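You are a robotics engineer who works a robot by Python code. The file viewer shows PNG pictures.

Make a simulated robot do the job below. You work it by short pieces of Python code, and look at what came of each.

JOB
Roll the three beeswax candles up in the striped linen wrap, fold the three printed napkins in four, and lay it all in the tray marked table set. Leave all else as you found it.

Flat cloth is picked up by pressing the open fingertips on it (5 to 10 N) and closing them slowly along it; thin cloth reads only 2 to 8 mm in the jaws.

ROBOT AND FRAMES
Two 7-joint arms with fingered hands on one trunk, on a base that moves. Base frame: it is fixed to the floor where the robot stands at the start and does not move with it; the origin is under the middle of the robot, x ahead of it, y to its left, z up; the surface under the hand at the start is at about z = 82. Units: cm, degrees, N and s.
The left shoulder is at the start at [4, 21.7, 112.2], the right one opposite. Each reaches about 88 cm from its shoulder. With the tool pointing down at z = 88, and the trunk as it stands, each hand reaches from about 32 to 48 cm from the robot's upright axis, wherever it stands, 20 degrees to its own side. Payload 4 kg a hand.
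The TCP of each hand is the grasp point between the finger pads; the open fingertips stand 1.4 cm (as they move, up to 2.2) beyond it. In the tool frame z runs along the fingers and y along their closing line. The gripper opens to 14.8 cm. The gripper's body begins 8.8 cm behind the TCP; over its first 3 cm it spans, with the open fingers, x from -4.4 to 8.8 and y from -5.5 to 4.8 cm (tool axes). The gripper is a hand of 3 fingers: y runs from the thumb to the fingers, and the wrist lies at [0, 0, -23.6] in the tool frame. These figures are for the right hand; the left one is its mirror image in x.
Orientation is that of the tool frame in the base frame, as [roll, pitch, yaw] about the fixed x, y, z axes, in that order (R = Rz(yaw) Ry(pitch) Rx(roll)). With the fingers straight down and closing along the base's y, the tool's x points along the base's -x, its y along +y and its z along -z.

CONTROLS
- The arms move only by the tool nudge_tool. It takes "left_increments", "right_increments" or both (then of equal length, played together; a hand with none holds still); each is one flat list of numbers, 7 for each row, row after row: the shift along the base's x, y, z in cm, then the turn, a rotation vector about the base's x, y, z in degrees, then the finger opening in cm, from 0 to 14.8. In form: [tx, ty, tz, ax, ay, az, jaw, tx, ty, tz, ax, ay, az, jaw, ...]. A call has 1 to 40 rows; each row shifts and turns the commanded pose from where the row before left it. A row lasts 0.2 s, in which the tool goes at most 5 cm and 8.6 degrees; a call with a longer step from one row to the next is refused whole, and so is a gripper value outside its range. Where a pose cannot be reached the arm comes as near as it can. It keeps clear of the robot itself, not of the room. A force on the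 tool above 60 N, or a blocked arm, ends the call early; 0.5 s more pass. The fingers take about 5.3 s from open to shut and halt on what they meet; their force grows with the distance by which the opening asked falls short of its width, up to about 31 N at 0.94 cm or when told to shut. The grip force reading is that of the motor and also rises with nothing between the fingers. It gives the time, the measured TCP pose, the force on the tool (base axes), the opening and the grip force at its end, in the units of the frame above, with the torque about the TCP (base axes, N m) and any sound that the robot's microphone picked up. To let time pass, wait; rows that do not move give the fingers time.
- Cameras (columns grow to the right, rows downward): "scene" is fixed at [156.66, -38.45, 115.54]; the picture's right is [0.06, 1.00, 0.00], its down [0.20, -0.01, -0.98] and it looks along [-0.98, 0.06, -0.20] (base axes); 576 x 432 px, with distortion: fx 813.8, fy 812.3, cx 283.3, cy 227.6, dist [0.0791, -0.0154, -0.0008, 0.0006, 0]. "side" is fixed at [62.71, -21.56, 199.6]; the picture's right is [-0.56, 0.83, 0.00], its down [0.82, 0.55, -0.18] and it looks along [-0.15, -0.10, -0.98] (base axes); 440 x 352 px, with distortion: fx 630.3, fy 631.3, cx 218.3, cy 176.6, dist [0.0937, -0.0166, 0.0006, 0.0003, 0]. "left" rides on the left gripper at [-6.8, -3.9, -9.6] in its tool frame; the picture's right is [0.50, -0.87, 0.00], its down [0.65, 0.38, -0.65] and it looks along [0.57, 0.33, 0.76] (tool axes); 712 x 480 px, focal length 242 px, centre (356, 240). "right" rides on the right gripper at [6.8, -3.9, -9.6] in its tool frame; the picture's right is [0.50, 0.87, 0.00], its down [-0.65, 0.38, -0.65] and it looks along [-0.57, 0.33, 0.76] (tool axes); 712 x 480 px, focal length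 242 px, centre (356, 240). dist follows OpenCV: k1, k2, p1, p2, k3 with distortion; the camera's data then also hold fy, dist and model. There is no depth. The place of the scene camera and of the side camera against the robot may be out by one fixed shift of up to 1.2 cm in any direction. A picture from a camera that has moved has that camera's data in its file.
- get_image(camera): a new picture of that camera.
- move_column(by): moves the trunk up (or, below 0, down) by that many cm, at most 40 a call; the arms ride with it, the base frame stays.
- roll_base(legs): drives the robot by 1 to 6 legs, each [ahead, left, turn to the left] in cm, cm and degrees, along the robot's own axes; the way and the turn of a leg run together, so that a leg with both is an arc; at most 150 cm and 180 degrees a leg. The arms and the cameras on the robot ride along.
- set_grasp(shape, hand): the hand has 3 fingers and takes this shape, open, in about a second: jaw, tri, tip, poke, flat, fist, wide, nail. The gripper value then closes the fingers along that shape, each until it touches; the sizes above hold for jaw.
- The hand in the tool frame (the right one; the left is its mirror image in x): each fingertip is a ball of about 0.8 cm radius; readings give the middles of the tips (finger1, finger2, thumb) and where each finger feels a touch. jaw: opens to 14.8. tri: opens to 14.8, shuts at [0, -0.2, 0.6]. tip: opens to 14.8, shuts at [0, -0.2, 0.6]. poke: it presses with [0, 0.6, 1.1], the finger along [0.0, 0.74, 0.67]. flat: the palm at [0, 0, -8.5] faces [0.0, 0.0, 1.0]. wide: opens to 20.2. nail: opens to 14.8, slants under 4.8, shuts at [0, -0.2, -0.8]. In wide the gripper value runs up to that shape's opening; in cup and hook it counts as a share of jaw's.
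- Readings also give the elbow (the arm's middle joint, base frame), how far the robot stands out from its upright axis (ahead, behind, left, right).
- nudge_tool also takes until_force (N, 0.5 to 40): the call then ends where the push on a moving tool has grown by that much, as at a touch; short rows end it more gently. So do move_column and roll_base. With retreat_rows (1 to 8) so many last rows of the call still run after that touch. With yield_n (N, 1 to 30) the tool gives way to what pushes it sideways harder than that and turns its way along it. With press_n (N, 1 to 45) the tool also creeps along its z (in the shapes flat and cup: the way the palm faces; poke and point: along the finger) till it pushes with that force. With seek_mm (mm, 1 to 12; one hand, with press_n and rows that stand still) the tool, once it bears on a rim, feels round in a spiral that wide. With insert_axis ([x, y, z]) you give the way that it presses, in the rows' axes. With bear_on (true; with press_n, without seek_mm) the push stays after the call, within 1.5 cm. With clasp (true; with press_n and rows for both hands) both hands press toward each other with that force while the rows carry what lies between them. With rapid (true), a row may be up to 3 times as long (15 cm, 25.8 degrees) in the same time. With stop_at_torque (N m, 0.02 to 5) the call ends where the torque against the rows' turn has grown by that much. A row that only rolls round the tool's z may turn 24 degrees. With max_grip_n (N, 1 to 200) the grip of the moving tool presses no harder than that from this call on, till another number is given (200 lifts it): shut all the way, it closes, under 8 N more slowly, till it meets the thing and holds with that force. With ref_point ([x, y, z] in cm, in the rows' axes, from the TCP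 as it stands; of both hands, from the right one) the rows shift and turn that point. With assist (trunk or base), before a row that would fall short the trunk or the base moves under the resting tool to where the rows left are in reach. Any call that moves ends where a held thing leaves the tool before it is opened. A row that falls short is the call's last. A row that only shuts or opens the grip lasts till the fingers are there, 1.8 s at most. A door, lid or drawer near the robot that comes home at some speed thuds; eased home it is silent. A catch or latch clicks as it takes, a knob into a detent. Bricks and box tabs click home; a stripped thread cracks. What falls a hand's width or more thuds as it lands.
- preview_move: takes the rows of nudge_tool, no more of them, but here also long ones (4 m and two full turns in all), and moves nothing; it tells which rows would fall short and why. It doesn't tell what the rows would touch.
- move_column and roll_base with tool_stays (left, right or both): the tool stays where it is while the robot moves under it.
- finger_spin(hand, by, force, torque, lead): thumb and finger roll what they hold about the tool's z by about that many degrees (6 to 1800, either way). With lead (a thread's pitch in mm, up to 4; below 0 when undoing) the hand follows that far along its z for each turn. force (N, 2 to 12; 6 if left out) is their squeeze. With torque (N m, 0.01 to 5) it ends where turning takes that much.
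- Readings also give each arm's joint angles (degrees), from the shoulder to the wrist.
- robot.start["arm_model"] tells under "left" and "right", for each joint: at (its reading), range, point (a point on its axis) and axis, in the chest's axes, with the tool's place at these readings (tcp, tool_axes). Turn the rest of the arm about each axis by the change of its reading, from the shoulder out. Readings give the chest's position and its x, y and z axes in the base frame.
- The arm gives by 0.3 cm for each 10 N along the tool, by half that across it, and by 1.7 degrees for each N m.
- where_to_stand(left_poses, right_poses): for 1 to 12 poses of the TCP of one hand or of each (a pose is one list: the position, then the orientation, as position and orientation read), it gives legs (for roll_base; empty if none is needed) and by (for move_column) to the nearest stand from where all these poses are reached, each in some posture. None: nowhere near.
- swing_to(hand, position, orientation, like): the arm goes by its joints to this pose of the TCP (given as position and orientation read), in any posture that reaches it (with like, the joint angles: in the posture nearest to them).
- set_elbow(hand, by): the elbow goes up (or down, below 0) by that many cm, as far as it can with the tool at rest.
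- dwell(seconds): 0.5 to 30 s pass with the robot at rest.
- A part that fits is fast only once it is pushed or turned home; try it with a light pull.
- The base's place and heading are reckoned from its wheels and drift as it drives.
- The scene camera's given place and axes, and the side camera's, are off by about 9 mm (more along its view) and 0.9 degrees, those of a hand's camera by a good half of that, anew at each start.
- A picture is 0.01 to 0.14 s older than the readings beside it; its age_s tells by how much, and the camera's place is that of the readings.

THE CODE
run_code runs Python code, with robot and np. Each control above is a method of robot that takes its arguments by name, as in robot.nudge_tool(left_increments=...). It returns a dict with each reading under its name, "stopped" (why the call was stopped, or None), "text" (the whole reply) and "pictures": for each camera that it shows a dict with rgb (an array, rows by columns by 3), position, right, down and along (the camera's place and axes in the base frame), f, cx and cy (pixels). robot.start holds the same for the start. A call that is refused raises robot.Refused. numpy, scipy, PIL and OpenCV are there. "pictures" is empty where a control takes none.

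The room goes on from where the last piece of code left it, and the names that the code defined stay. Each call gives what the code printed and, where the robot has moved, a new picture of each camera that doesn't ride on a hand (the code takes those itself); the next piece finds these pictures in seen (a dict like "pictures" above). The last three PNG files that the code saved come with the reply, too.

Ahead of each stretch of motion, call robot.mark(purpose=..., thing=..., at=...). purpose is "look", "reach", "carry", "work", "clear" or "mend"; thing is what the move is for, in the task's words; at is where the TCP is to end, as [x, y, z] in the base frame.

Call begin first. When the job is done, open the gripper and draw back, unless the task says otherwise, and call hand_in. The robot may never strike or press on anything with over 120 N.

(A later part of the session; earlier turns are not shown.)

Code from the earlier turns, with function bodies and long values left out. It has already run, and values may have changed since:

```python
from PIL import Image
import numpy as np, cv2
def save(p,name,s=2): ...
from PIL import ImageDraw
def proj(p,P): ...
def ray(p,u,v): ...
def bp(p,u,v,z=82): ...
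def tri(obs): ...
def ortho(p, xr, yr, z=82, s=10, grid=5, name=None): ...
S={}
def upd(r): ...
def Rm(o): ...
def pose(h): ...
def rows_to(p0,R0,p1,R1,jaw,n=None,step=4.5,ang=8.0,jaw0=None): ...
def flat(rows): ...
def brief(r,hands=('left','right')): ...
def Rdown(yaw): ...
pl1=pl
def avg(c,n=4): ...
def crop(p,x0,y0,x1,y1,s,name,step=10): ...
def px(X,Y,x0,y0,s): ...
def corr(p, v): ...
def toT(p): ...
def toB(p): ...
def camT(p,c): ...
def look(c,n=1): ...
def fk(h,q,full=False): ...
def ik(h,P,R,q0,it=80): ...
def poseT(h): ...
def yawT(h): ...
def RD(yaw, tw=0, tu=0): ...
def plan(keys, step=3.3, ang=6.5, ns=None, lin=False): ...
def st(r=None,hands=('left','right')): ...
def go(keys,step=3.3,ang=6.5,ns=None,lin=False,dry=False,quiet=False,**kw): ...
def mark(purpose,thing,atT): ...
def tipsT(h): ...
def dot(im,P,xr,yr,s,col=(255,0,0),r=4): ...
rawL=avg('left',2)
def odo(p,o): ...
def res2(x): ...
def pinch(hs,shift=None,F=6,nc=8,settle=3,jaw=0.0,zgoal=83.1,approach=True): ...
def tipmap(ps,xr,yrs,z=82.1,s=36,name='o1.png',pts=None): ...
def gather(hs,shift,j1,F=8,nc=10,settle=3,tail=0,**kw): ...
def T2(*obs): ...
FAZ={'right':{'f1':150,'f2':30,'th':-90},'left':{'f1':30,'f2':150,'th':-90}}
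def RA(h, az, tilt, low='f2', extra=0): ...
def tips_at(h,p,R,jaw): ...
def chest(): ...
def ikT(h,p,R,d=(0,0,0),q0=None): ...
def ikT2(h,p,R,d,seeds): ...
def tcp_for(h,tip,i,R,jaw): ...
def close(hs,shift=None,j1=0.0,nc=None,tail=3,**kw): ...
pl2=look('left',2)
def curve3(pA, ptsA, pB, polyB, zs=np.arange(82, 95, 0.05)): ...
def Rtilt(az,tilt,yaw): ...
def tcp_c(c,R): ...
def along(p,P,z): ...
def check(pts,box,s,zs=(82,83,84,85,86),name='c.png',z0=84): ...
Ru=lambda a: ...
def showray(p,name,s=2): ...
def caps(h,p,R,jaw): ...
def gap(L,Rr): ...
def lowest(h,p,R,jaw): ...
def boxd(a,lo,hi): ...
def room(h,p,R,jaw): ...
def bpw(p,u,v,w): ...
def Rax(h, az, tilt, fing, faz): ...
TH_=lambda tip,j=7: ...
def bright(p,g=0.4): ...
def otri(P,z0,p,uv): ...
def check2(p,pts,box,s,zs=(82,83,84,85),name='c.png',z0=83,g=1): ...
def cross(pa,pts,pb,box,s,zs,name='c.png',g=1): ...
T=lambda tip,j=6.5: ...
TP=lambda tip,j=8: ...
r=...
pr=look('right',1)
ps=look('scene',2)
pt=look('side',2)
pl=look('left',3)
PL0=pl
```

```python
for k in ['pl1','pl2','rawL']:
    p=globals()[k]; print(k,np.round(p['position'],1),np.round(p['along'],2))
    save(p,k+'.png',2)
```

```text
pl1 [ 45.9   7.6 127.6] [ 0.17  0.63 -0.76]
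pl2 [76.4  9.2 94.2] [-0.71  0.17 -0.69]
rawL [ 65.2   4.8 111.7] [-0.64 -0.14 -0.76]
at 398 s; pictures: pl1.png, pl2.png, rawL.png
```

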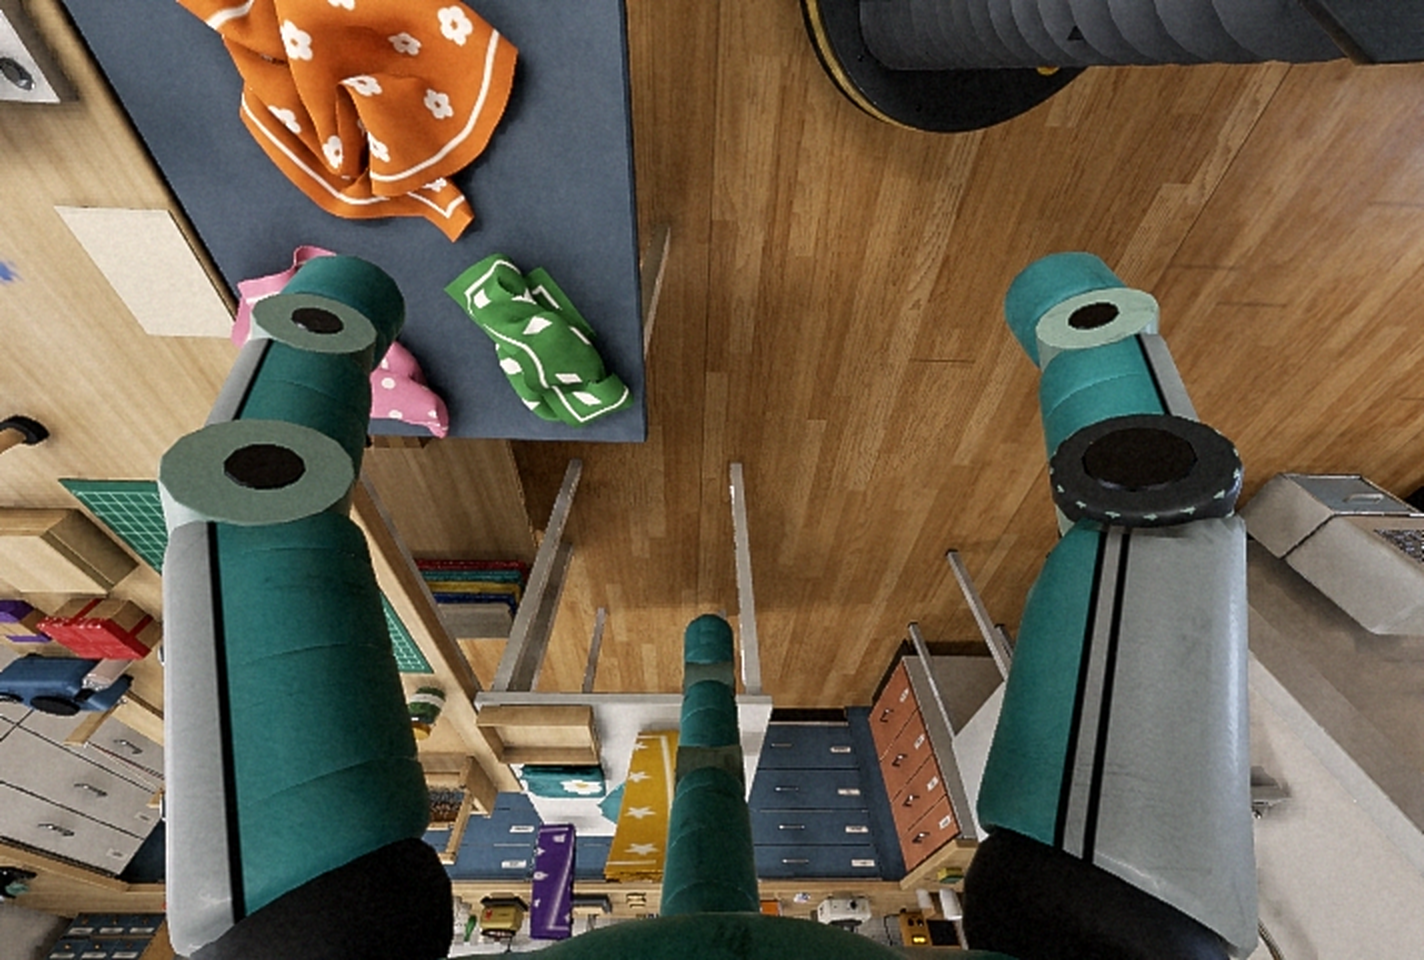

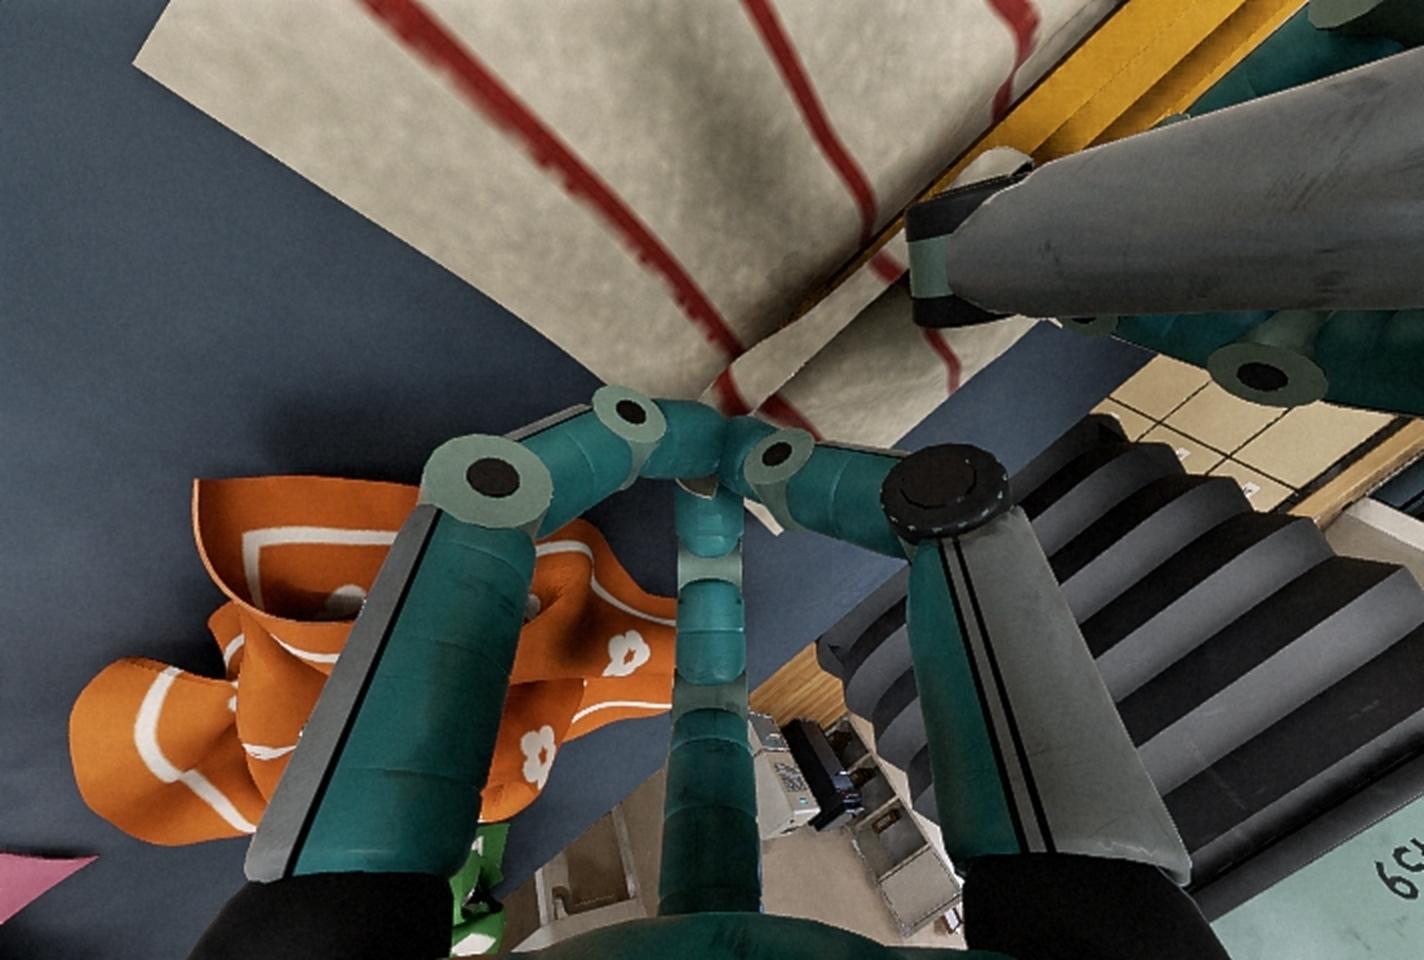

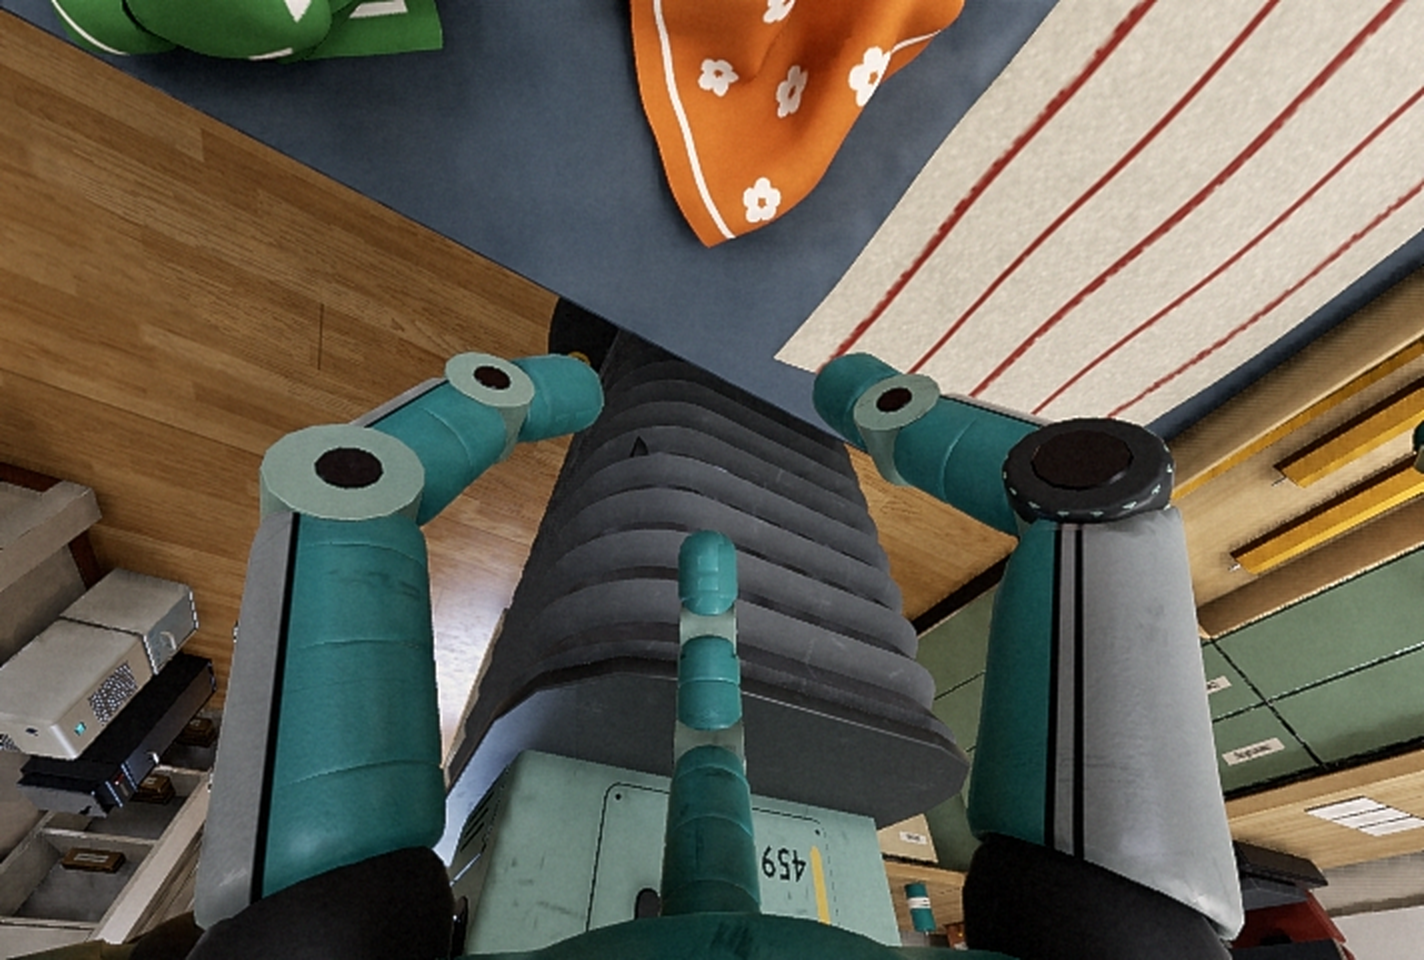

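```python
crop(pl1,195,70,255,130,14,'c.png')
print(tri([(PL0,565.5,80.5),(pl1,228,120.5)]))
print(tri([(PL0,538,97),(pl1,224.5,109.5)]))
print(tri([(PL0,527,73.5),(pl1,237,109)]))
print(tri([(PL0,370,104),(pl1,259,24.5),(rawL,355,123)]))
print(tri([(PL0,423,238),(pl2,97.5,240)]))
```

```text
(array([  9.42,   0.03, 188.38]), [3.33, 3.33])
(array([ -3.48,   0.39, 213.23]), [3.66, 3.66])
(array([ -3.67,  -2.22, 228.98]), [0.6, 0.6])
(array([57.71,  7.58, 72.57]), [10.05, 6.34, 5.43])
(array([73.82, 16.75, 82.72]), [2.28, 2.28])
at 398 s; pictures: c.png
```

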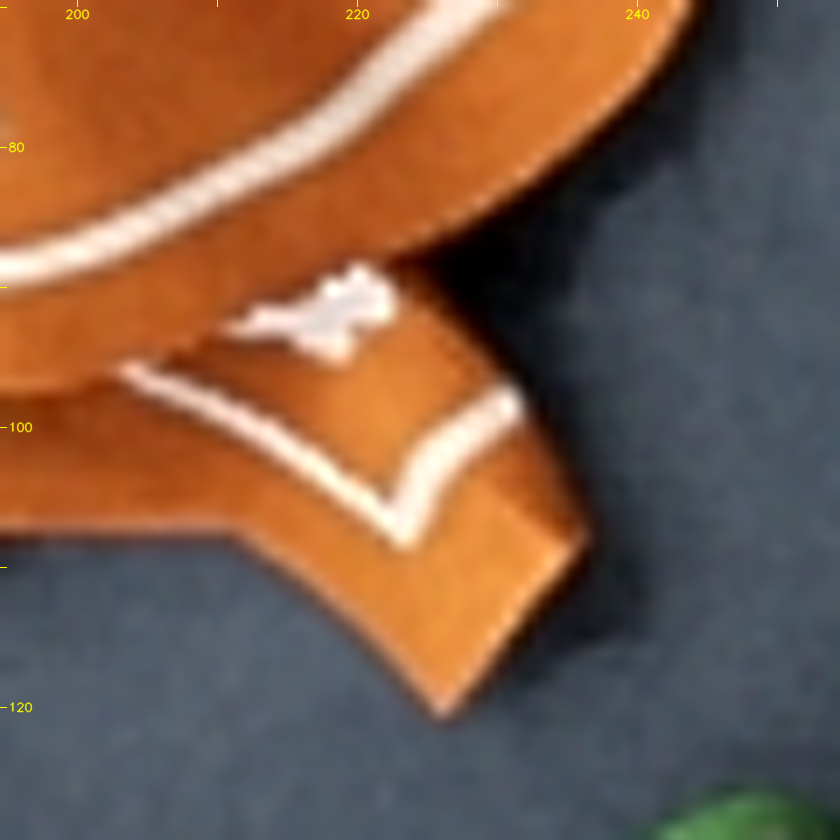

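```python
def cvt(p):
    q=dict(p)
    for k in ('position','right','down','along'): q[k]=toT(np.array(p[k],float))
    return q
P1=cvt(pl1); P3=cvt(rawL)
print(tri([(PL0,565.5,80.5),(P1,226,120.5)]))
print(tri([(PL0,538,97),(P1,223.4,108.3)]))
print(tri([(PL0,527,73.5),(P1,236.5,107.7)]))
print(tri([(PL0,543.5,119),(P1,211.5,107.8)]))
print(tri([(PL0,370,104),(P1,259,24.5),(P3,355,123)]))
print([bp(pl2,97.5,240,z).round(1) for z in (82.2,83,84,85)])
```

```text
(array([71.62, 37.99, 65.85]), [0.09, 0.09])
(array([70.66, 34.74, 67.49]), [0.19, 0.19])
(array([89.36, 45.93, 17.22]), [0.34, 0.34])
(array([68.88, 32.74, 75.81]), [0.25, 0.25])
(array([54.31, 20.64, 84.73]), [0.16, 0.14, 0.04])
[array([75.3, 19.3, 82.2]), array([75.4, 18.6, 83. ]), array([75.5, 17.8, 84. ]), array([75.6, 16.9, 85. ])]
at 398 s; pictures: none, as the robot has not moved
```

```python
RL1=RA('left',270,28); RR1=RA('right',80,38)
print(tips_at('left',[61,35,93],RL1,6).round(1), tips_at('right',[69,7,93],RR1,6).round(1))
mark('reach','orange printed napkin',[61,35,93])
def yawof(R): return R
r=go({'left':[((58,27,97),Rtilt(270,16,230),7),((61,35,93),RL1,6)],'right':[((66,-12,96),Rtilt(80,15,110),8),((69,7,93),RR1,6)]},dry=True)
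print(FAZ)
```

```text
[[64.3 33.  93.4]
 [61.  38.1 90.7]
 [57.7 33.  93.4]] [[72.6  8.3 93.7]
 [68.5  4.4 90.2]
 [66.1  9.4 93.7]]
36 rows; left hand would fall short: row 36 (row 36: joint 5, 7 at its end (1 is at the shoulder); short by 0.4 cm and 4.0 degrees; another posture of the arm reaches the last pose; with assist the robot looks for a place from which the rows are in reach)
left fingertips at the last pose, as now bent (base frame): [[71.9, 11.8, 93.6], [69.9, 19.0, 90.2], [64.0, 14.2, 93.6]]
right fingertips at the last pose, as now bent (base frame): [[73.2, -13.8, 94.2], [66.2, -17.2, 89.3], [65.0, -9.5, 94.2]]
{'right': {'f1': 150, 'f2': 30, 'th': -90}, 'left': {'f1': 30, 'f2': 150, 'th': -90}}
at 398 s; pictures: scene, side
```

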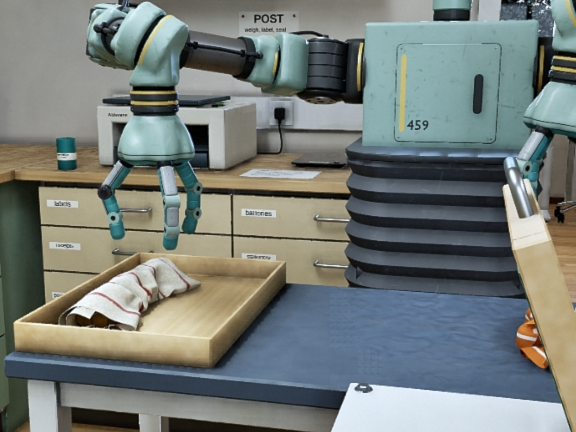

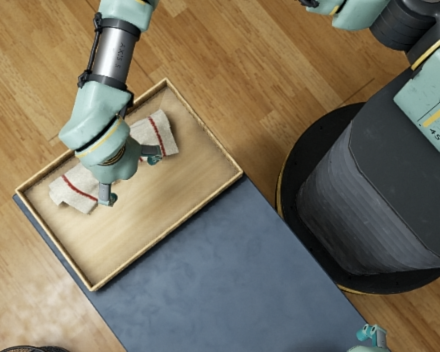

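```python
mark('reach','orange printed napkin',[65,31,91.5])
r=go({'left':[((61,26,96),Rtilt(270,8,170),7),((65,31,91.5),Rtilt(270,8,170),6)],'right':[((65,-14,96),Rtilt(75,12,4),8),((65,0,96),Rtilt(75,25,0),6)]},ns=[6,6])
pl=look('left',3); pr=look('right',2); PL1=pl
save(pl,'l.png',2); save(pr,'r.png',2)
```

```text
t 401.5 stopped: None 
  left [65.02 30.97 91.52] [  7.9   1.5 169.9] F [ 1.  -1.1  0.6] w 6.0 g 0.0 J [83, 48, -74, 96, -128, 117, 88]
  right [65.06  0.01 95.99] [23.7 -6.4 -1.2] F [ 1.5 -0.5  0.5] w 5.8 g 0.0 J [92, 33, -84, 102, -109, 86, 134]
at 402 s; pictures: scene, side, l.png, r.png
```

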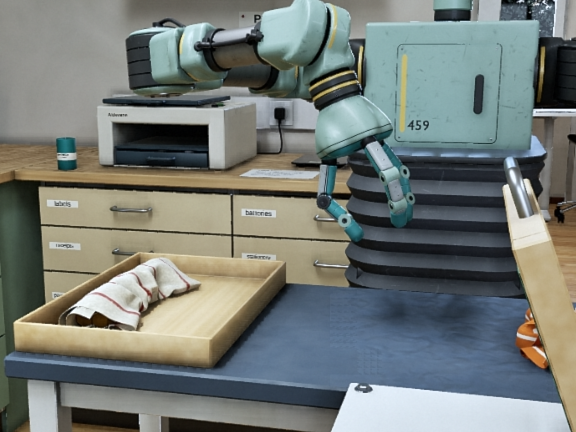

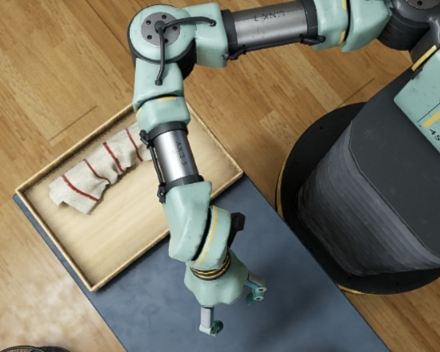

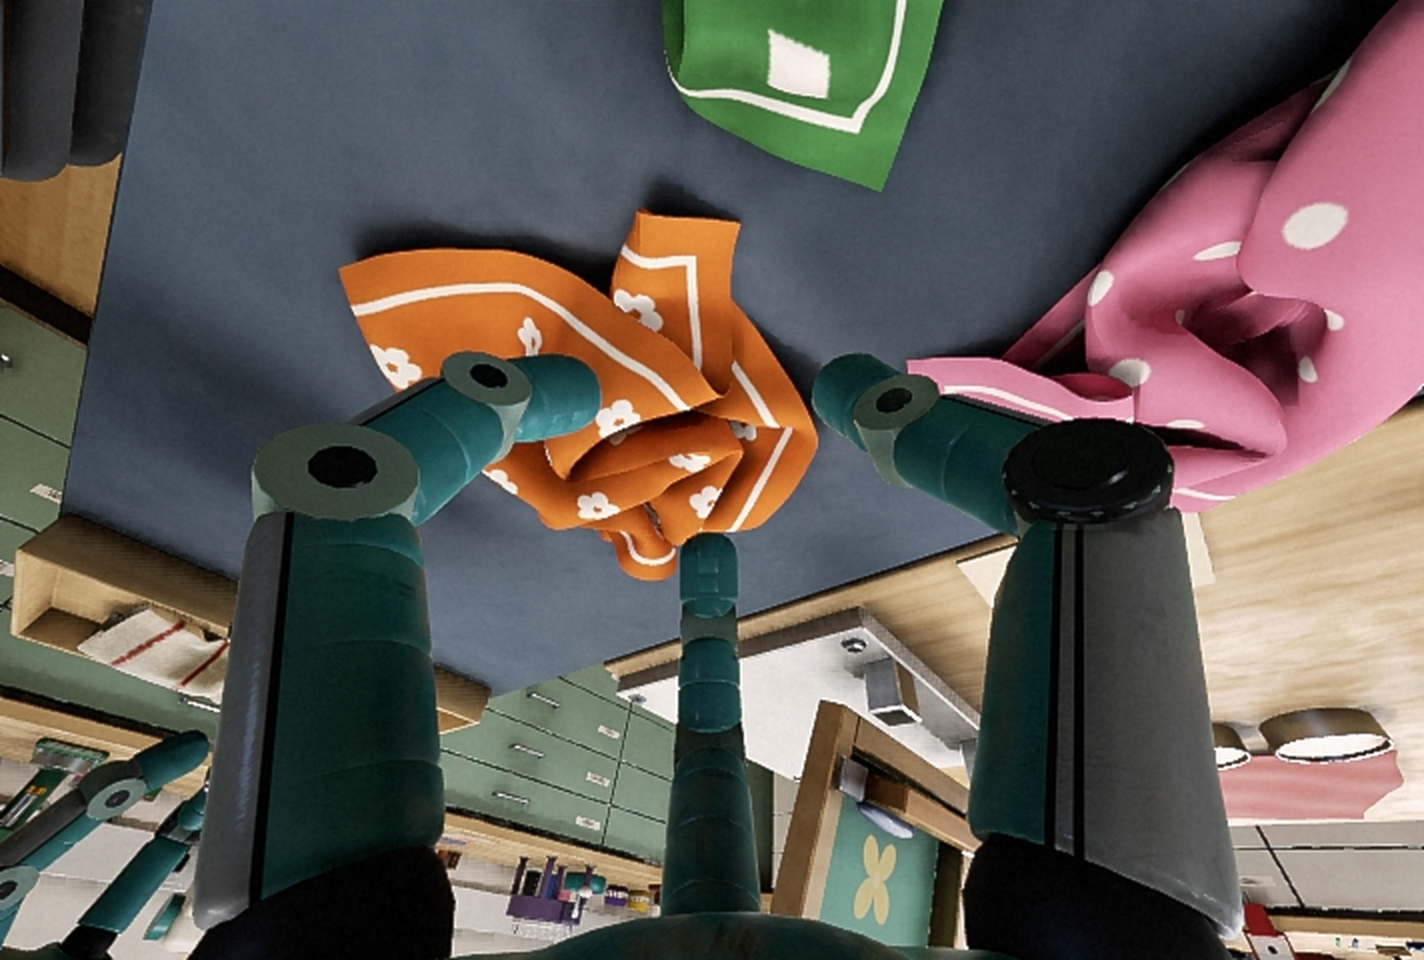

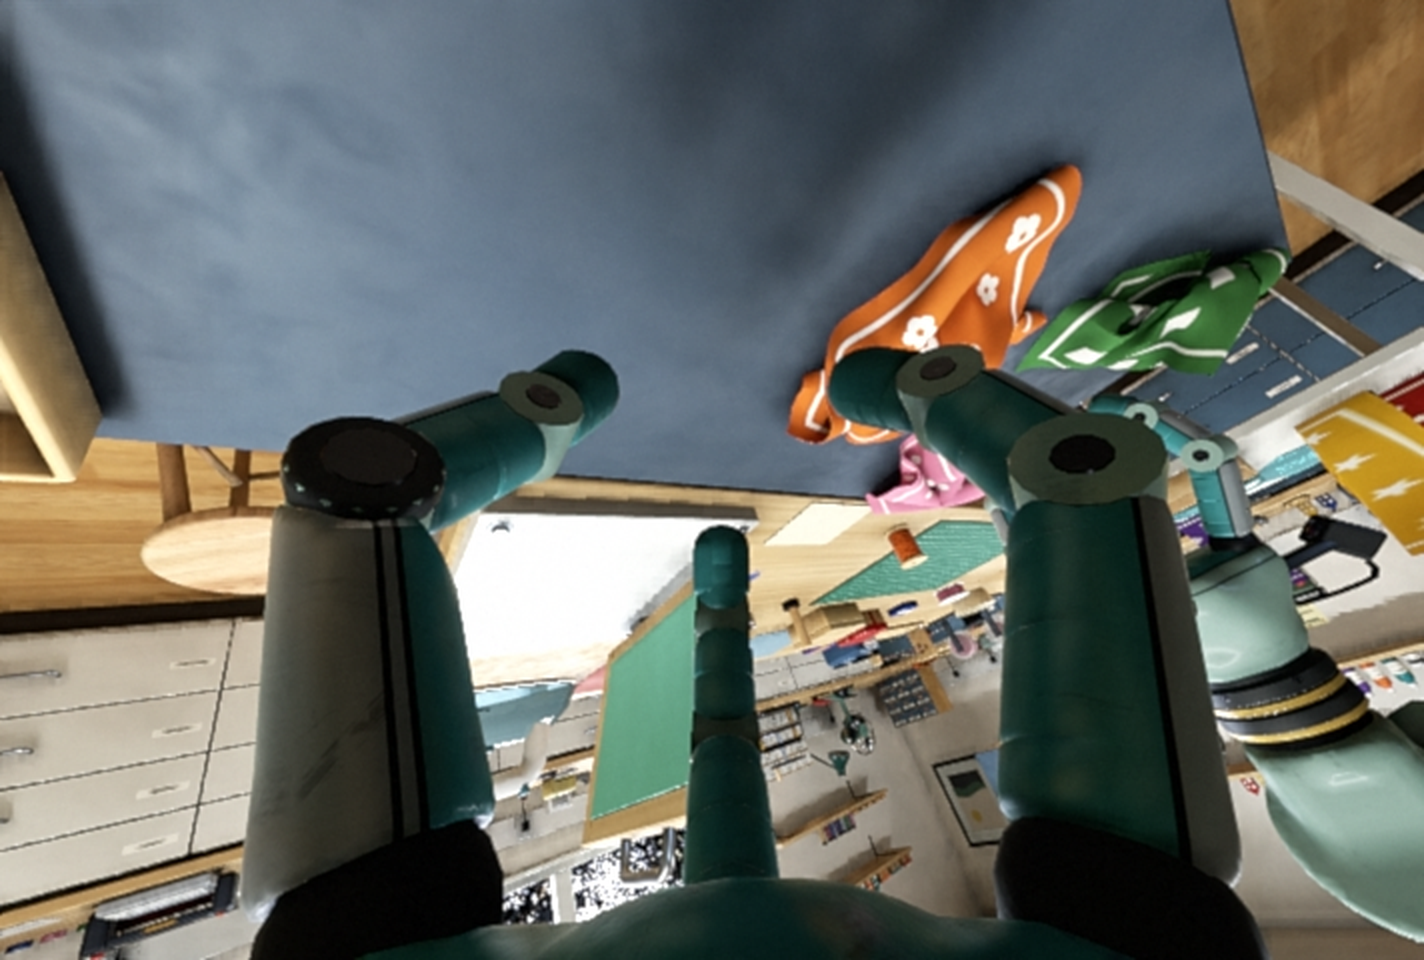

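```python
crop(pl,270,80,430,240,7,'c.png')
pts={'corner':((565.5,80.5),(370,111.3)),'wl corner':((538,97),(348,128.5)),'fold':((527,73.5),(319.5,104.5)),'hem dip':((543.5,119),(366.5,149)),'wl near':((508,92.5),(311.5,125.5)),'flower':((507,119),(320,154)),'near tip':((370,104),(169.5,134.5)),'wl kink':((536,149),(367,182)),'wl2':((550,177),(394,215)),'hem2':((567,178),(409,217)),'green corner':((638.5,66),(440.5,95)),'green wl':((644,37),(430,65)),'pink corner':((612,147.5),(453.5,181))}
for k,(a,b) in pts.items():
    X,e=tri([(PL0,*a),(PL1,*b)]); print(k,X.round(1),e)
```

```text
corner [62.9 33.  81.9] [0.02, 0.02]
wl corner [62.8 31.1 82.1] [0.03, 0.03]
fold [60.4 30.8 82.6] [0.02, 0.02]
hem dip [65.  31.1 81.9] [0.04, 0.04]
wl near [60.9 29.3 82.5] [0.08, 0.08]
flower [62.6 28.5 83.1] [0.1, 0.1]
near tip [54.5 20.3 83.1] [0.01, 0.01]
wl kink [66.8 29.7 82.9] [0.02, 0.02]
wl2 [70.4 29.9 83.4] [0.21, 0.21]
hem2 [71.1 31.  83.8] [0.21, 0.21]
green corner [65.1 37.2 81.8] [0.03, 0.03]
green wl [63.2 37.4 82. ] [0.01, 0.01]
pink corner [71.5 35.1 81.7] [0.07, 0.07]
at 402 s; pictures: c.png
```

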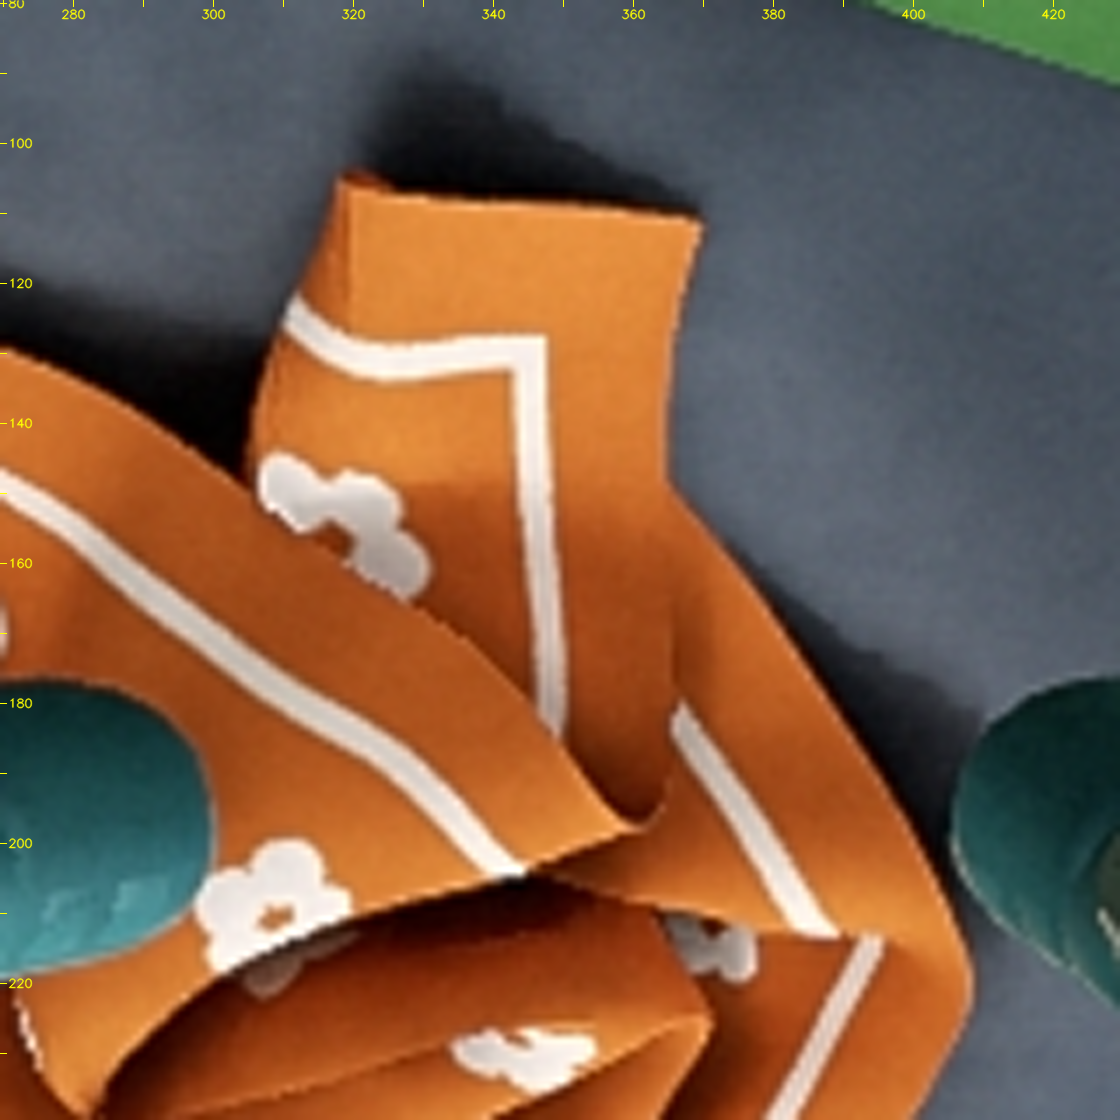

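```python
PR1=look('right',4)
crop(PR1,385,70,555,235,7,'c.png')
crop(pl2,20,220,360,440,4,'l.png')
```

```text
at 402 s; pictures: c.png, l.png
```

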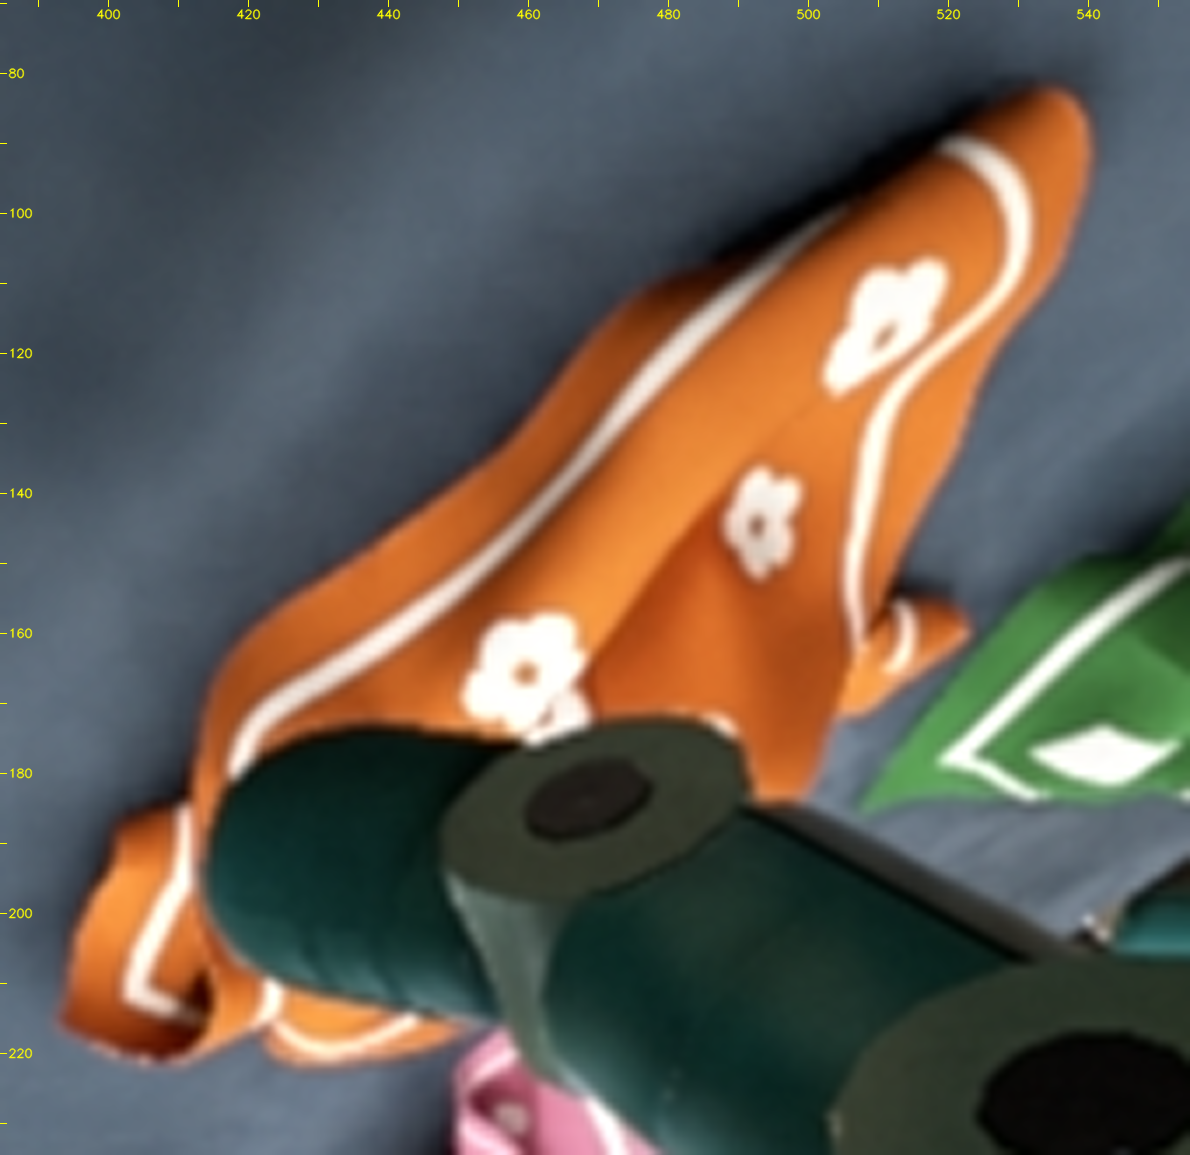

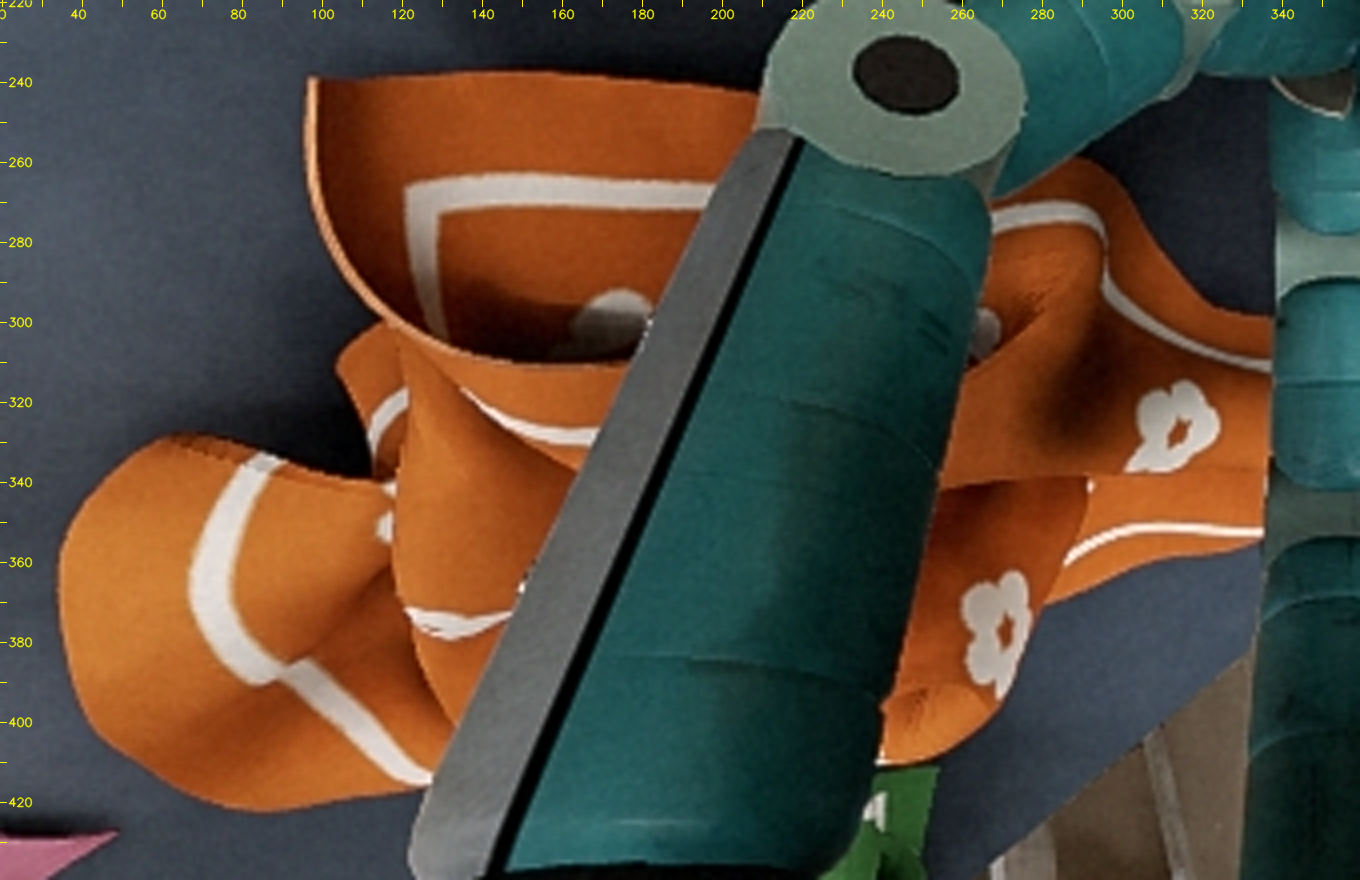

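```python
ps=look('scene',3)
print('corner',tri([(pl2,97.5,238.5),(PR1,393,215.5)]))
print('wl corner',tri([(pl2,121,266),(PR1,402.5,212)]))
print('wl hem',tri([(pl2,128,303),(PR1,412,215)]))
cross(pl2,[(97.5,238.5),(97,260),(104,283),(120,301),(150,310),(175,311),(150,237),(205,242)],PR1,(385,170,455,235),16,(82,83,84,85,86),name='c.png')
cross(pl2,[(97.5,238.5),(97,260),(104,283),(120,301),(150,310),(175,311),(150,237),(205,242)],PL0,(400,205,490,270),14,(82,83,84,85,86),name='l.png')
cross(pl2,[(97.5,238.5),(97,260),(104,283),(120,301),(150,310),(175,311),(150,237),(205,242)],ps,(505,310,565,380),14,(82,83,84,85,86),name='a.png')
```

```text
corner (array([75.43, 18.38, 83.15]), [0.03, 0.03])
wl corner (array([74.24, 19.25, 83.33]), [0.04, 0.04])
wl hem (array([73.43, 19.9 , 84.54]), [0.12, 0.12])
0 [[75.3, 19.4, 82.0], [75.7, 16.0, 86.0]]
1 [[74.8, 20.6, 82.0], [75.4, 16.8, 86.0]]
2 [[74.0, 21.9, 82.0], [74.8, 17.7, 86.0]]
3 [[72.9, 22.9, 82.0], [74.1, 18.4, 86.0]]
4 [[71.4, 23.2, 82.0], [73.1, 18.6, 86.0]]
5 [[70.2, 22.8, 82.0], [72.3, 18.4, 86.0]]
6 [[73.8, 18.3, 82.0], [74.7, 15.3, 86.0]]
7 [[71.7, 17.4, 82.0], [73.3, 14.7, 86.0]]
0 [[75.3, 19.4, 82.0], [75.7, 16.0, 86.0]]
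1 [[74.8, 20.6, 82.0], [75.4, 16.8, 86.0]]
2 [[74.0, 21.9, 82.0], [74.8, 17.7, 86.0]]
3 [[72.9, 22.9, 82.0], [74.1, 18.4, 86.0]]
4 [[71.4, 23.2, 82.0], [73.1, 18.6, 86.0]]
5 [[70.2, 22.8, 82.0], [72.3, 18.4, 86.0]]
6 [[73.8, 18.3, 82.0], [74.7, 15.3, 86.0]]
7 [[71.7, 17.4, 82.0], [73.3, 14.7, 86.0]]
0 [[75.3, 19.4, 82.0], [75.7, 16.0, 86.0]]
1 [[74.8, 20.6, 82.0], [75.4, 16.8, 86.0]]
2 [[74.0, 21.9, 82.0], [74.8, 17.7, 86.0]]
3 [[72.9, 22.9, 82.0], [74.1, 18.4, 86.0]]
4 [[71.4, 23.2, 82.0], [73.1, 18.6, 86.0]]
5 [[70.2, 22.8, 82.0], [72.3, 18.4, 86.0]]
6 [[73.8, 18.3, 82.0], [74.7, 15.3, 86.0]]
7 [[71.7, 17.4, 82.0], [73.3, 14.7, 86.0]]
at 402 s; pictures: c.png, l.png, a.png
```

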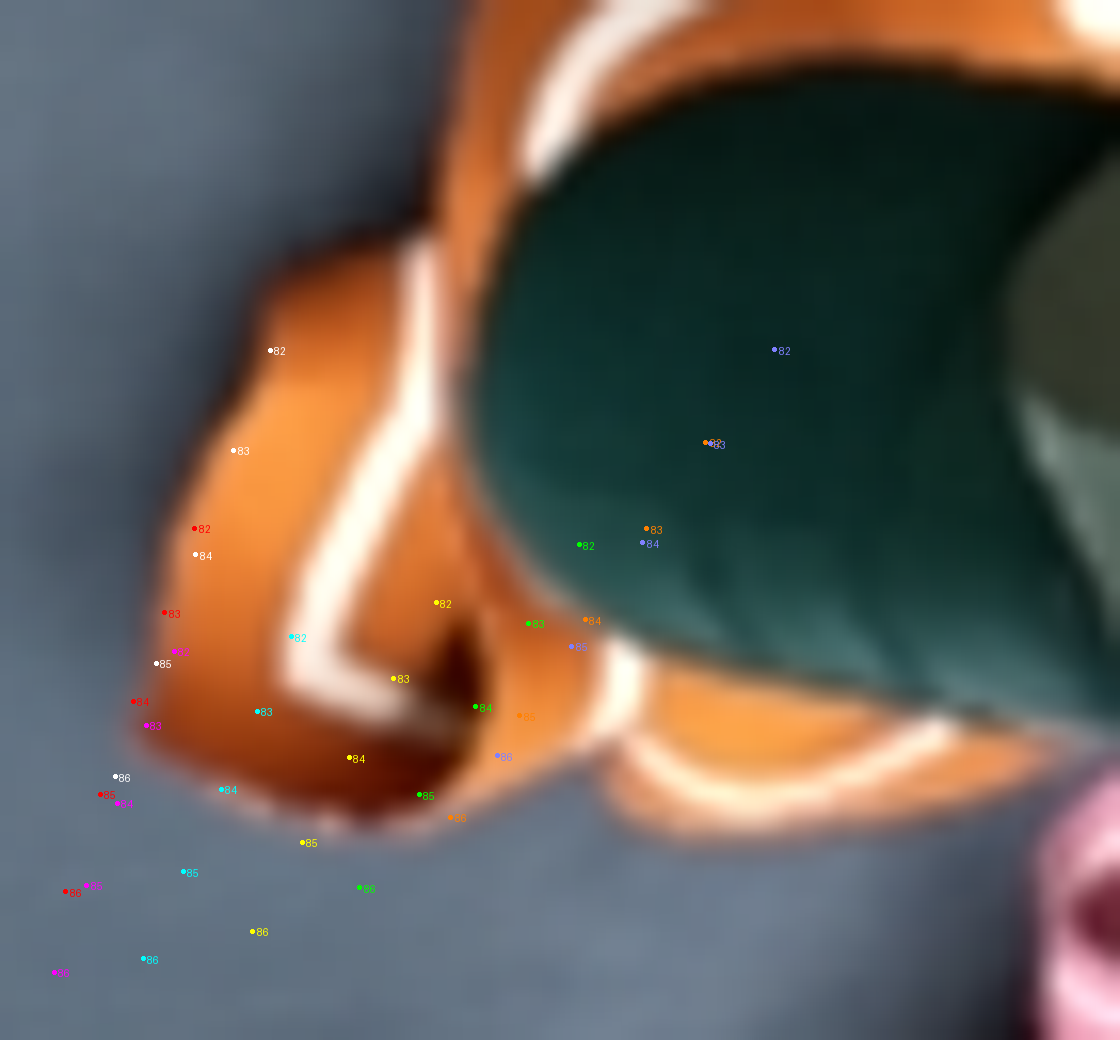

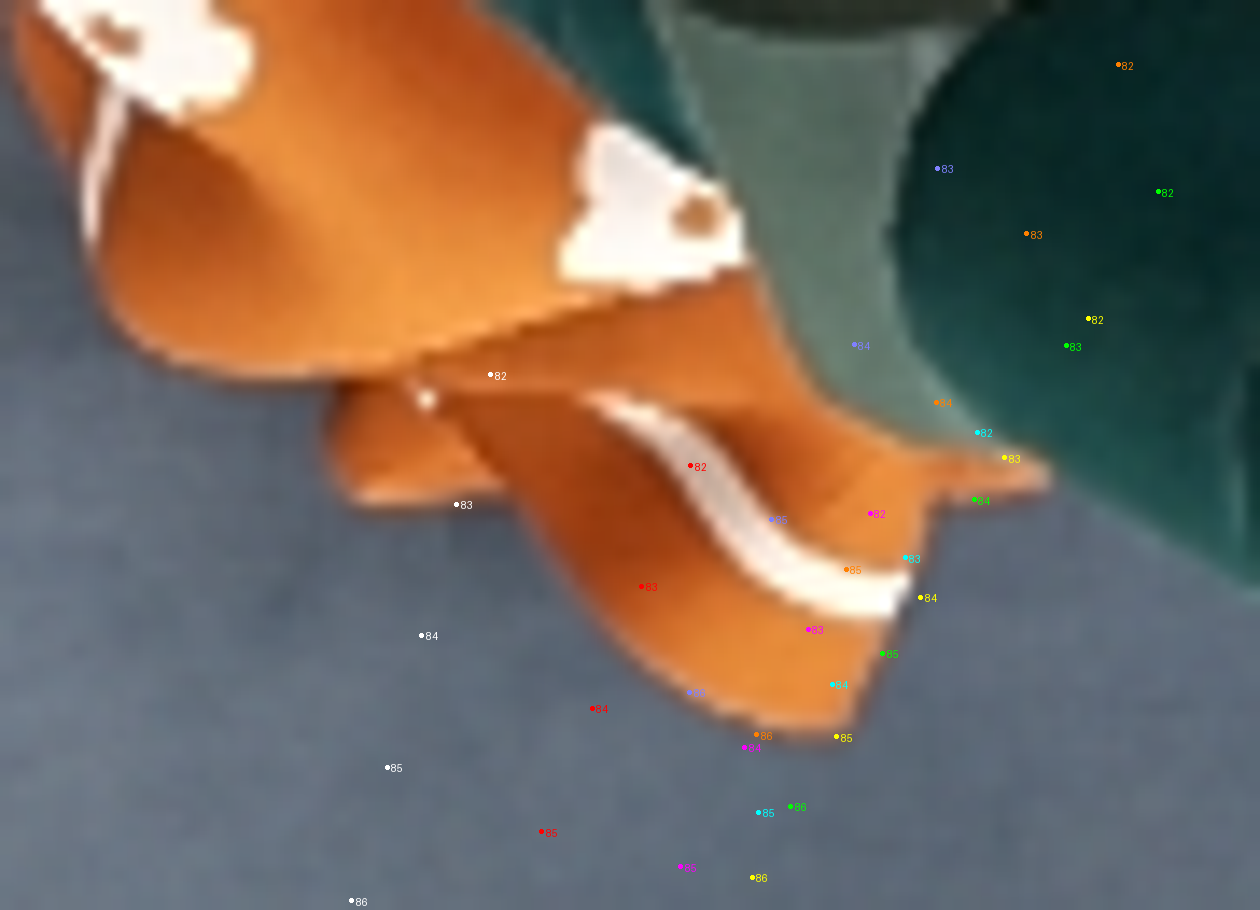

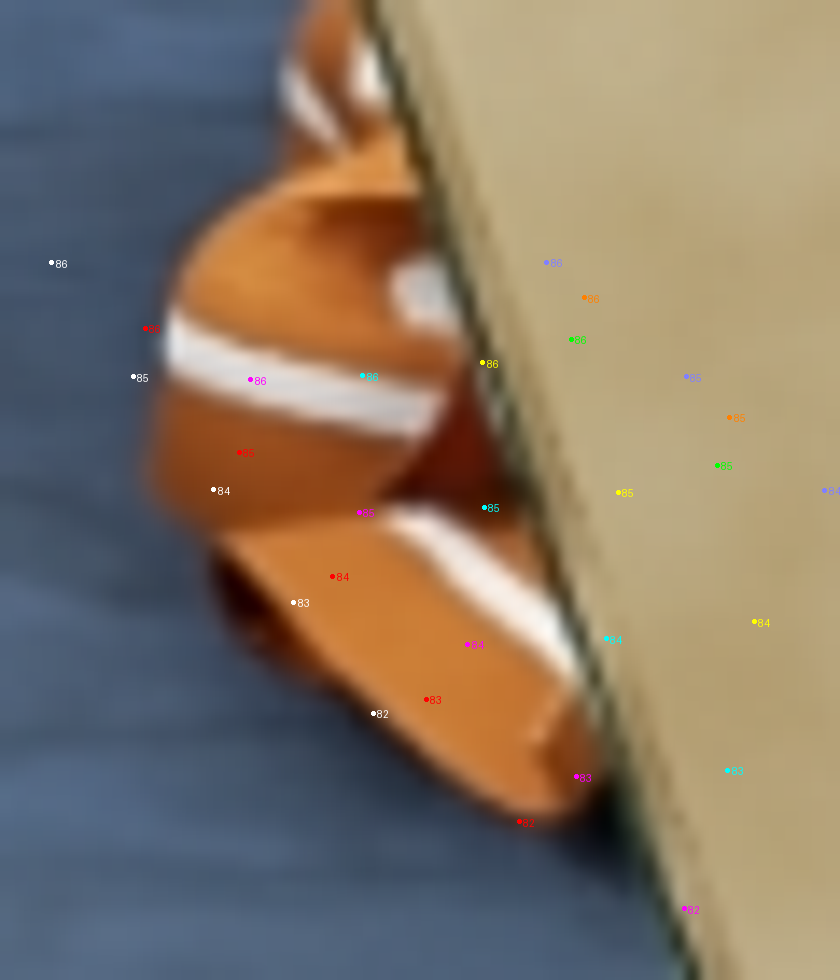

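```python
Rp=Rdown(180)
print(tips_at('left',[74.8,18.7,84.3],Rp,3.8).round(1), room('left',[74.8,18.7,88],Rp,3.8))
mark('reach','orange printed napkin',[74.8,18.7,84.3])
r=go({'left':[((71,23.5,91.5),Rtilt(270,4,176),4.6),((74.8,18.7,88.6),Rp,3.8)]},ns=[4,4])
pl=look('left',3); PL2=pl
im=crop(pl,230,120,480,300,5,'l.png')
def over(p,pts,box,s,name):
    x0,y0,x1,y1=box
    im=Image.fromarray(p['rgb'][y0:y1,x0:x1]).resize(((x1-x0)*s,(y1-y0)*s),Image.BICUBIC); d=ImageDraw.Draw(im)
    for i,P in enumerate(pts):
        uv=proj(p,np.array(P,float)); X,Y=(uv[0]+.5-x0)*s,(uv[1]+.5-y0)*s
        if np.isfinite(X): d.ellipse([X-3,Y-3,X+3,Y+3],fill=(0,255,255)); d.text((X+5,Y-5),str(i),fill=(0,255,255))
    for x in range((x0//20+1)*20,x1,20): d.text(((x+.5-x0)*s-8,2),str(x),fill=(255,255,0)); d.line([(x+.5-x0)*s,12,(x+.5-x0)*s,18],fill=(255,255,0))
    for y in range((y0//20+1)*20,y1,20): d.text((8,(y+.5-y0)*s-5),str(y),fill=(255,255,0)); d.line([0,(y+.5-y0)*s,6,(y+.5-y0)*s],fill=(255,255,0))
    im.save(name)
over(pl,[(75.43,18.38,83.15),(74.6,18.8,84.9),(72.9,19.3,85.4),(74.8,18.7,83.7)]+list(tips_at('left',[74.8,18.7,84.3],Rp,3.8)),(230,60,480,280),5,'l.png')
```

```text
[[72.5 17.4 83.7]
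 [77.1 17.3 83.7]
 [74.8 21.4 83.7]] {}
t 404.1 stopped: None 
  left [74.82 18.65 88.59] [   0.2   -0.2 -179.9] F [ 1.  -1.6  0.7] w 3.7 g 0.1 J [86, 19, -81, 64, -136, 117, 96]
at 404 s; pictures: scene, side, l.png
```

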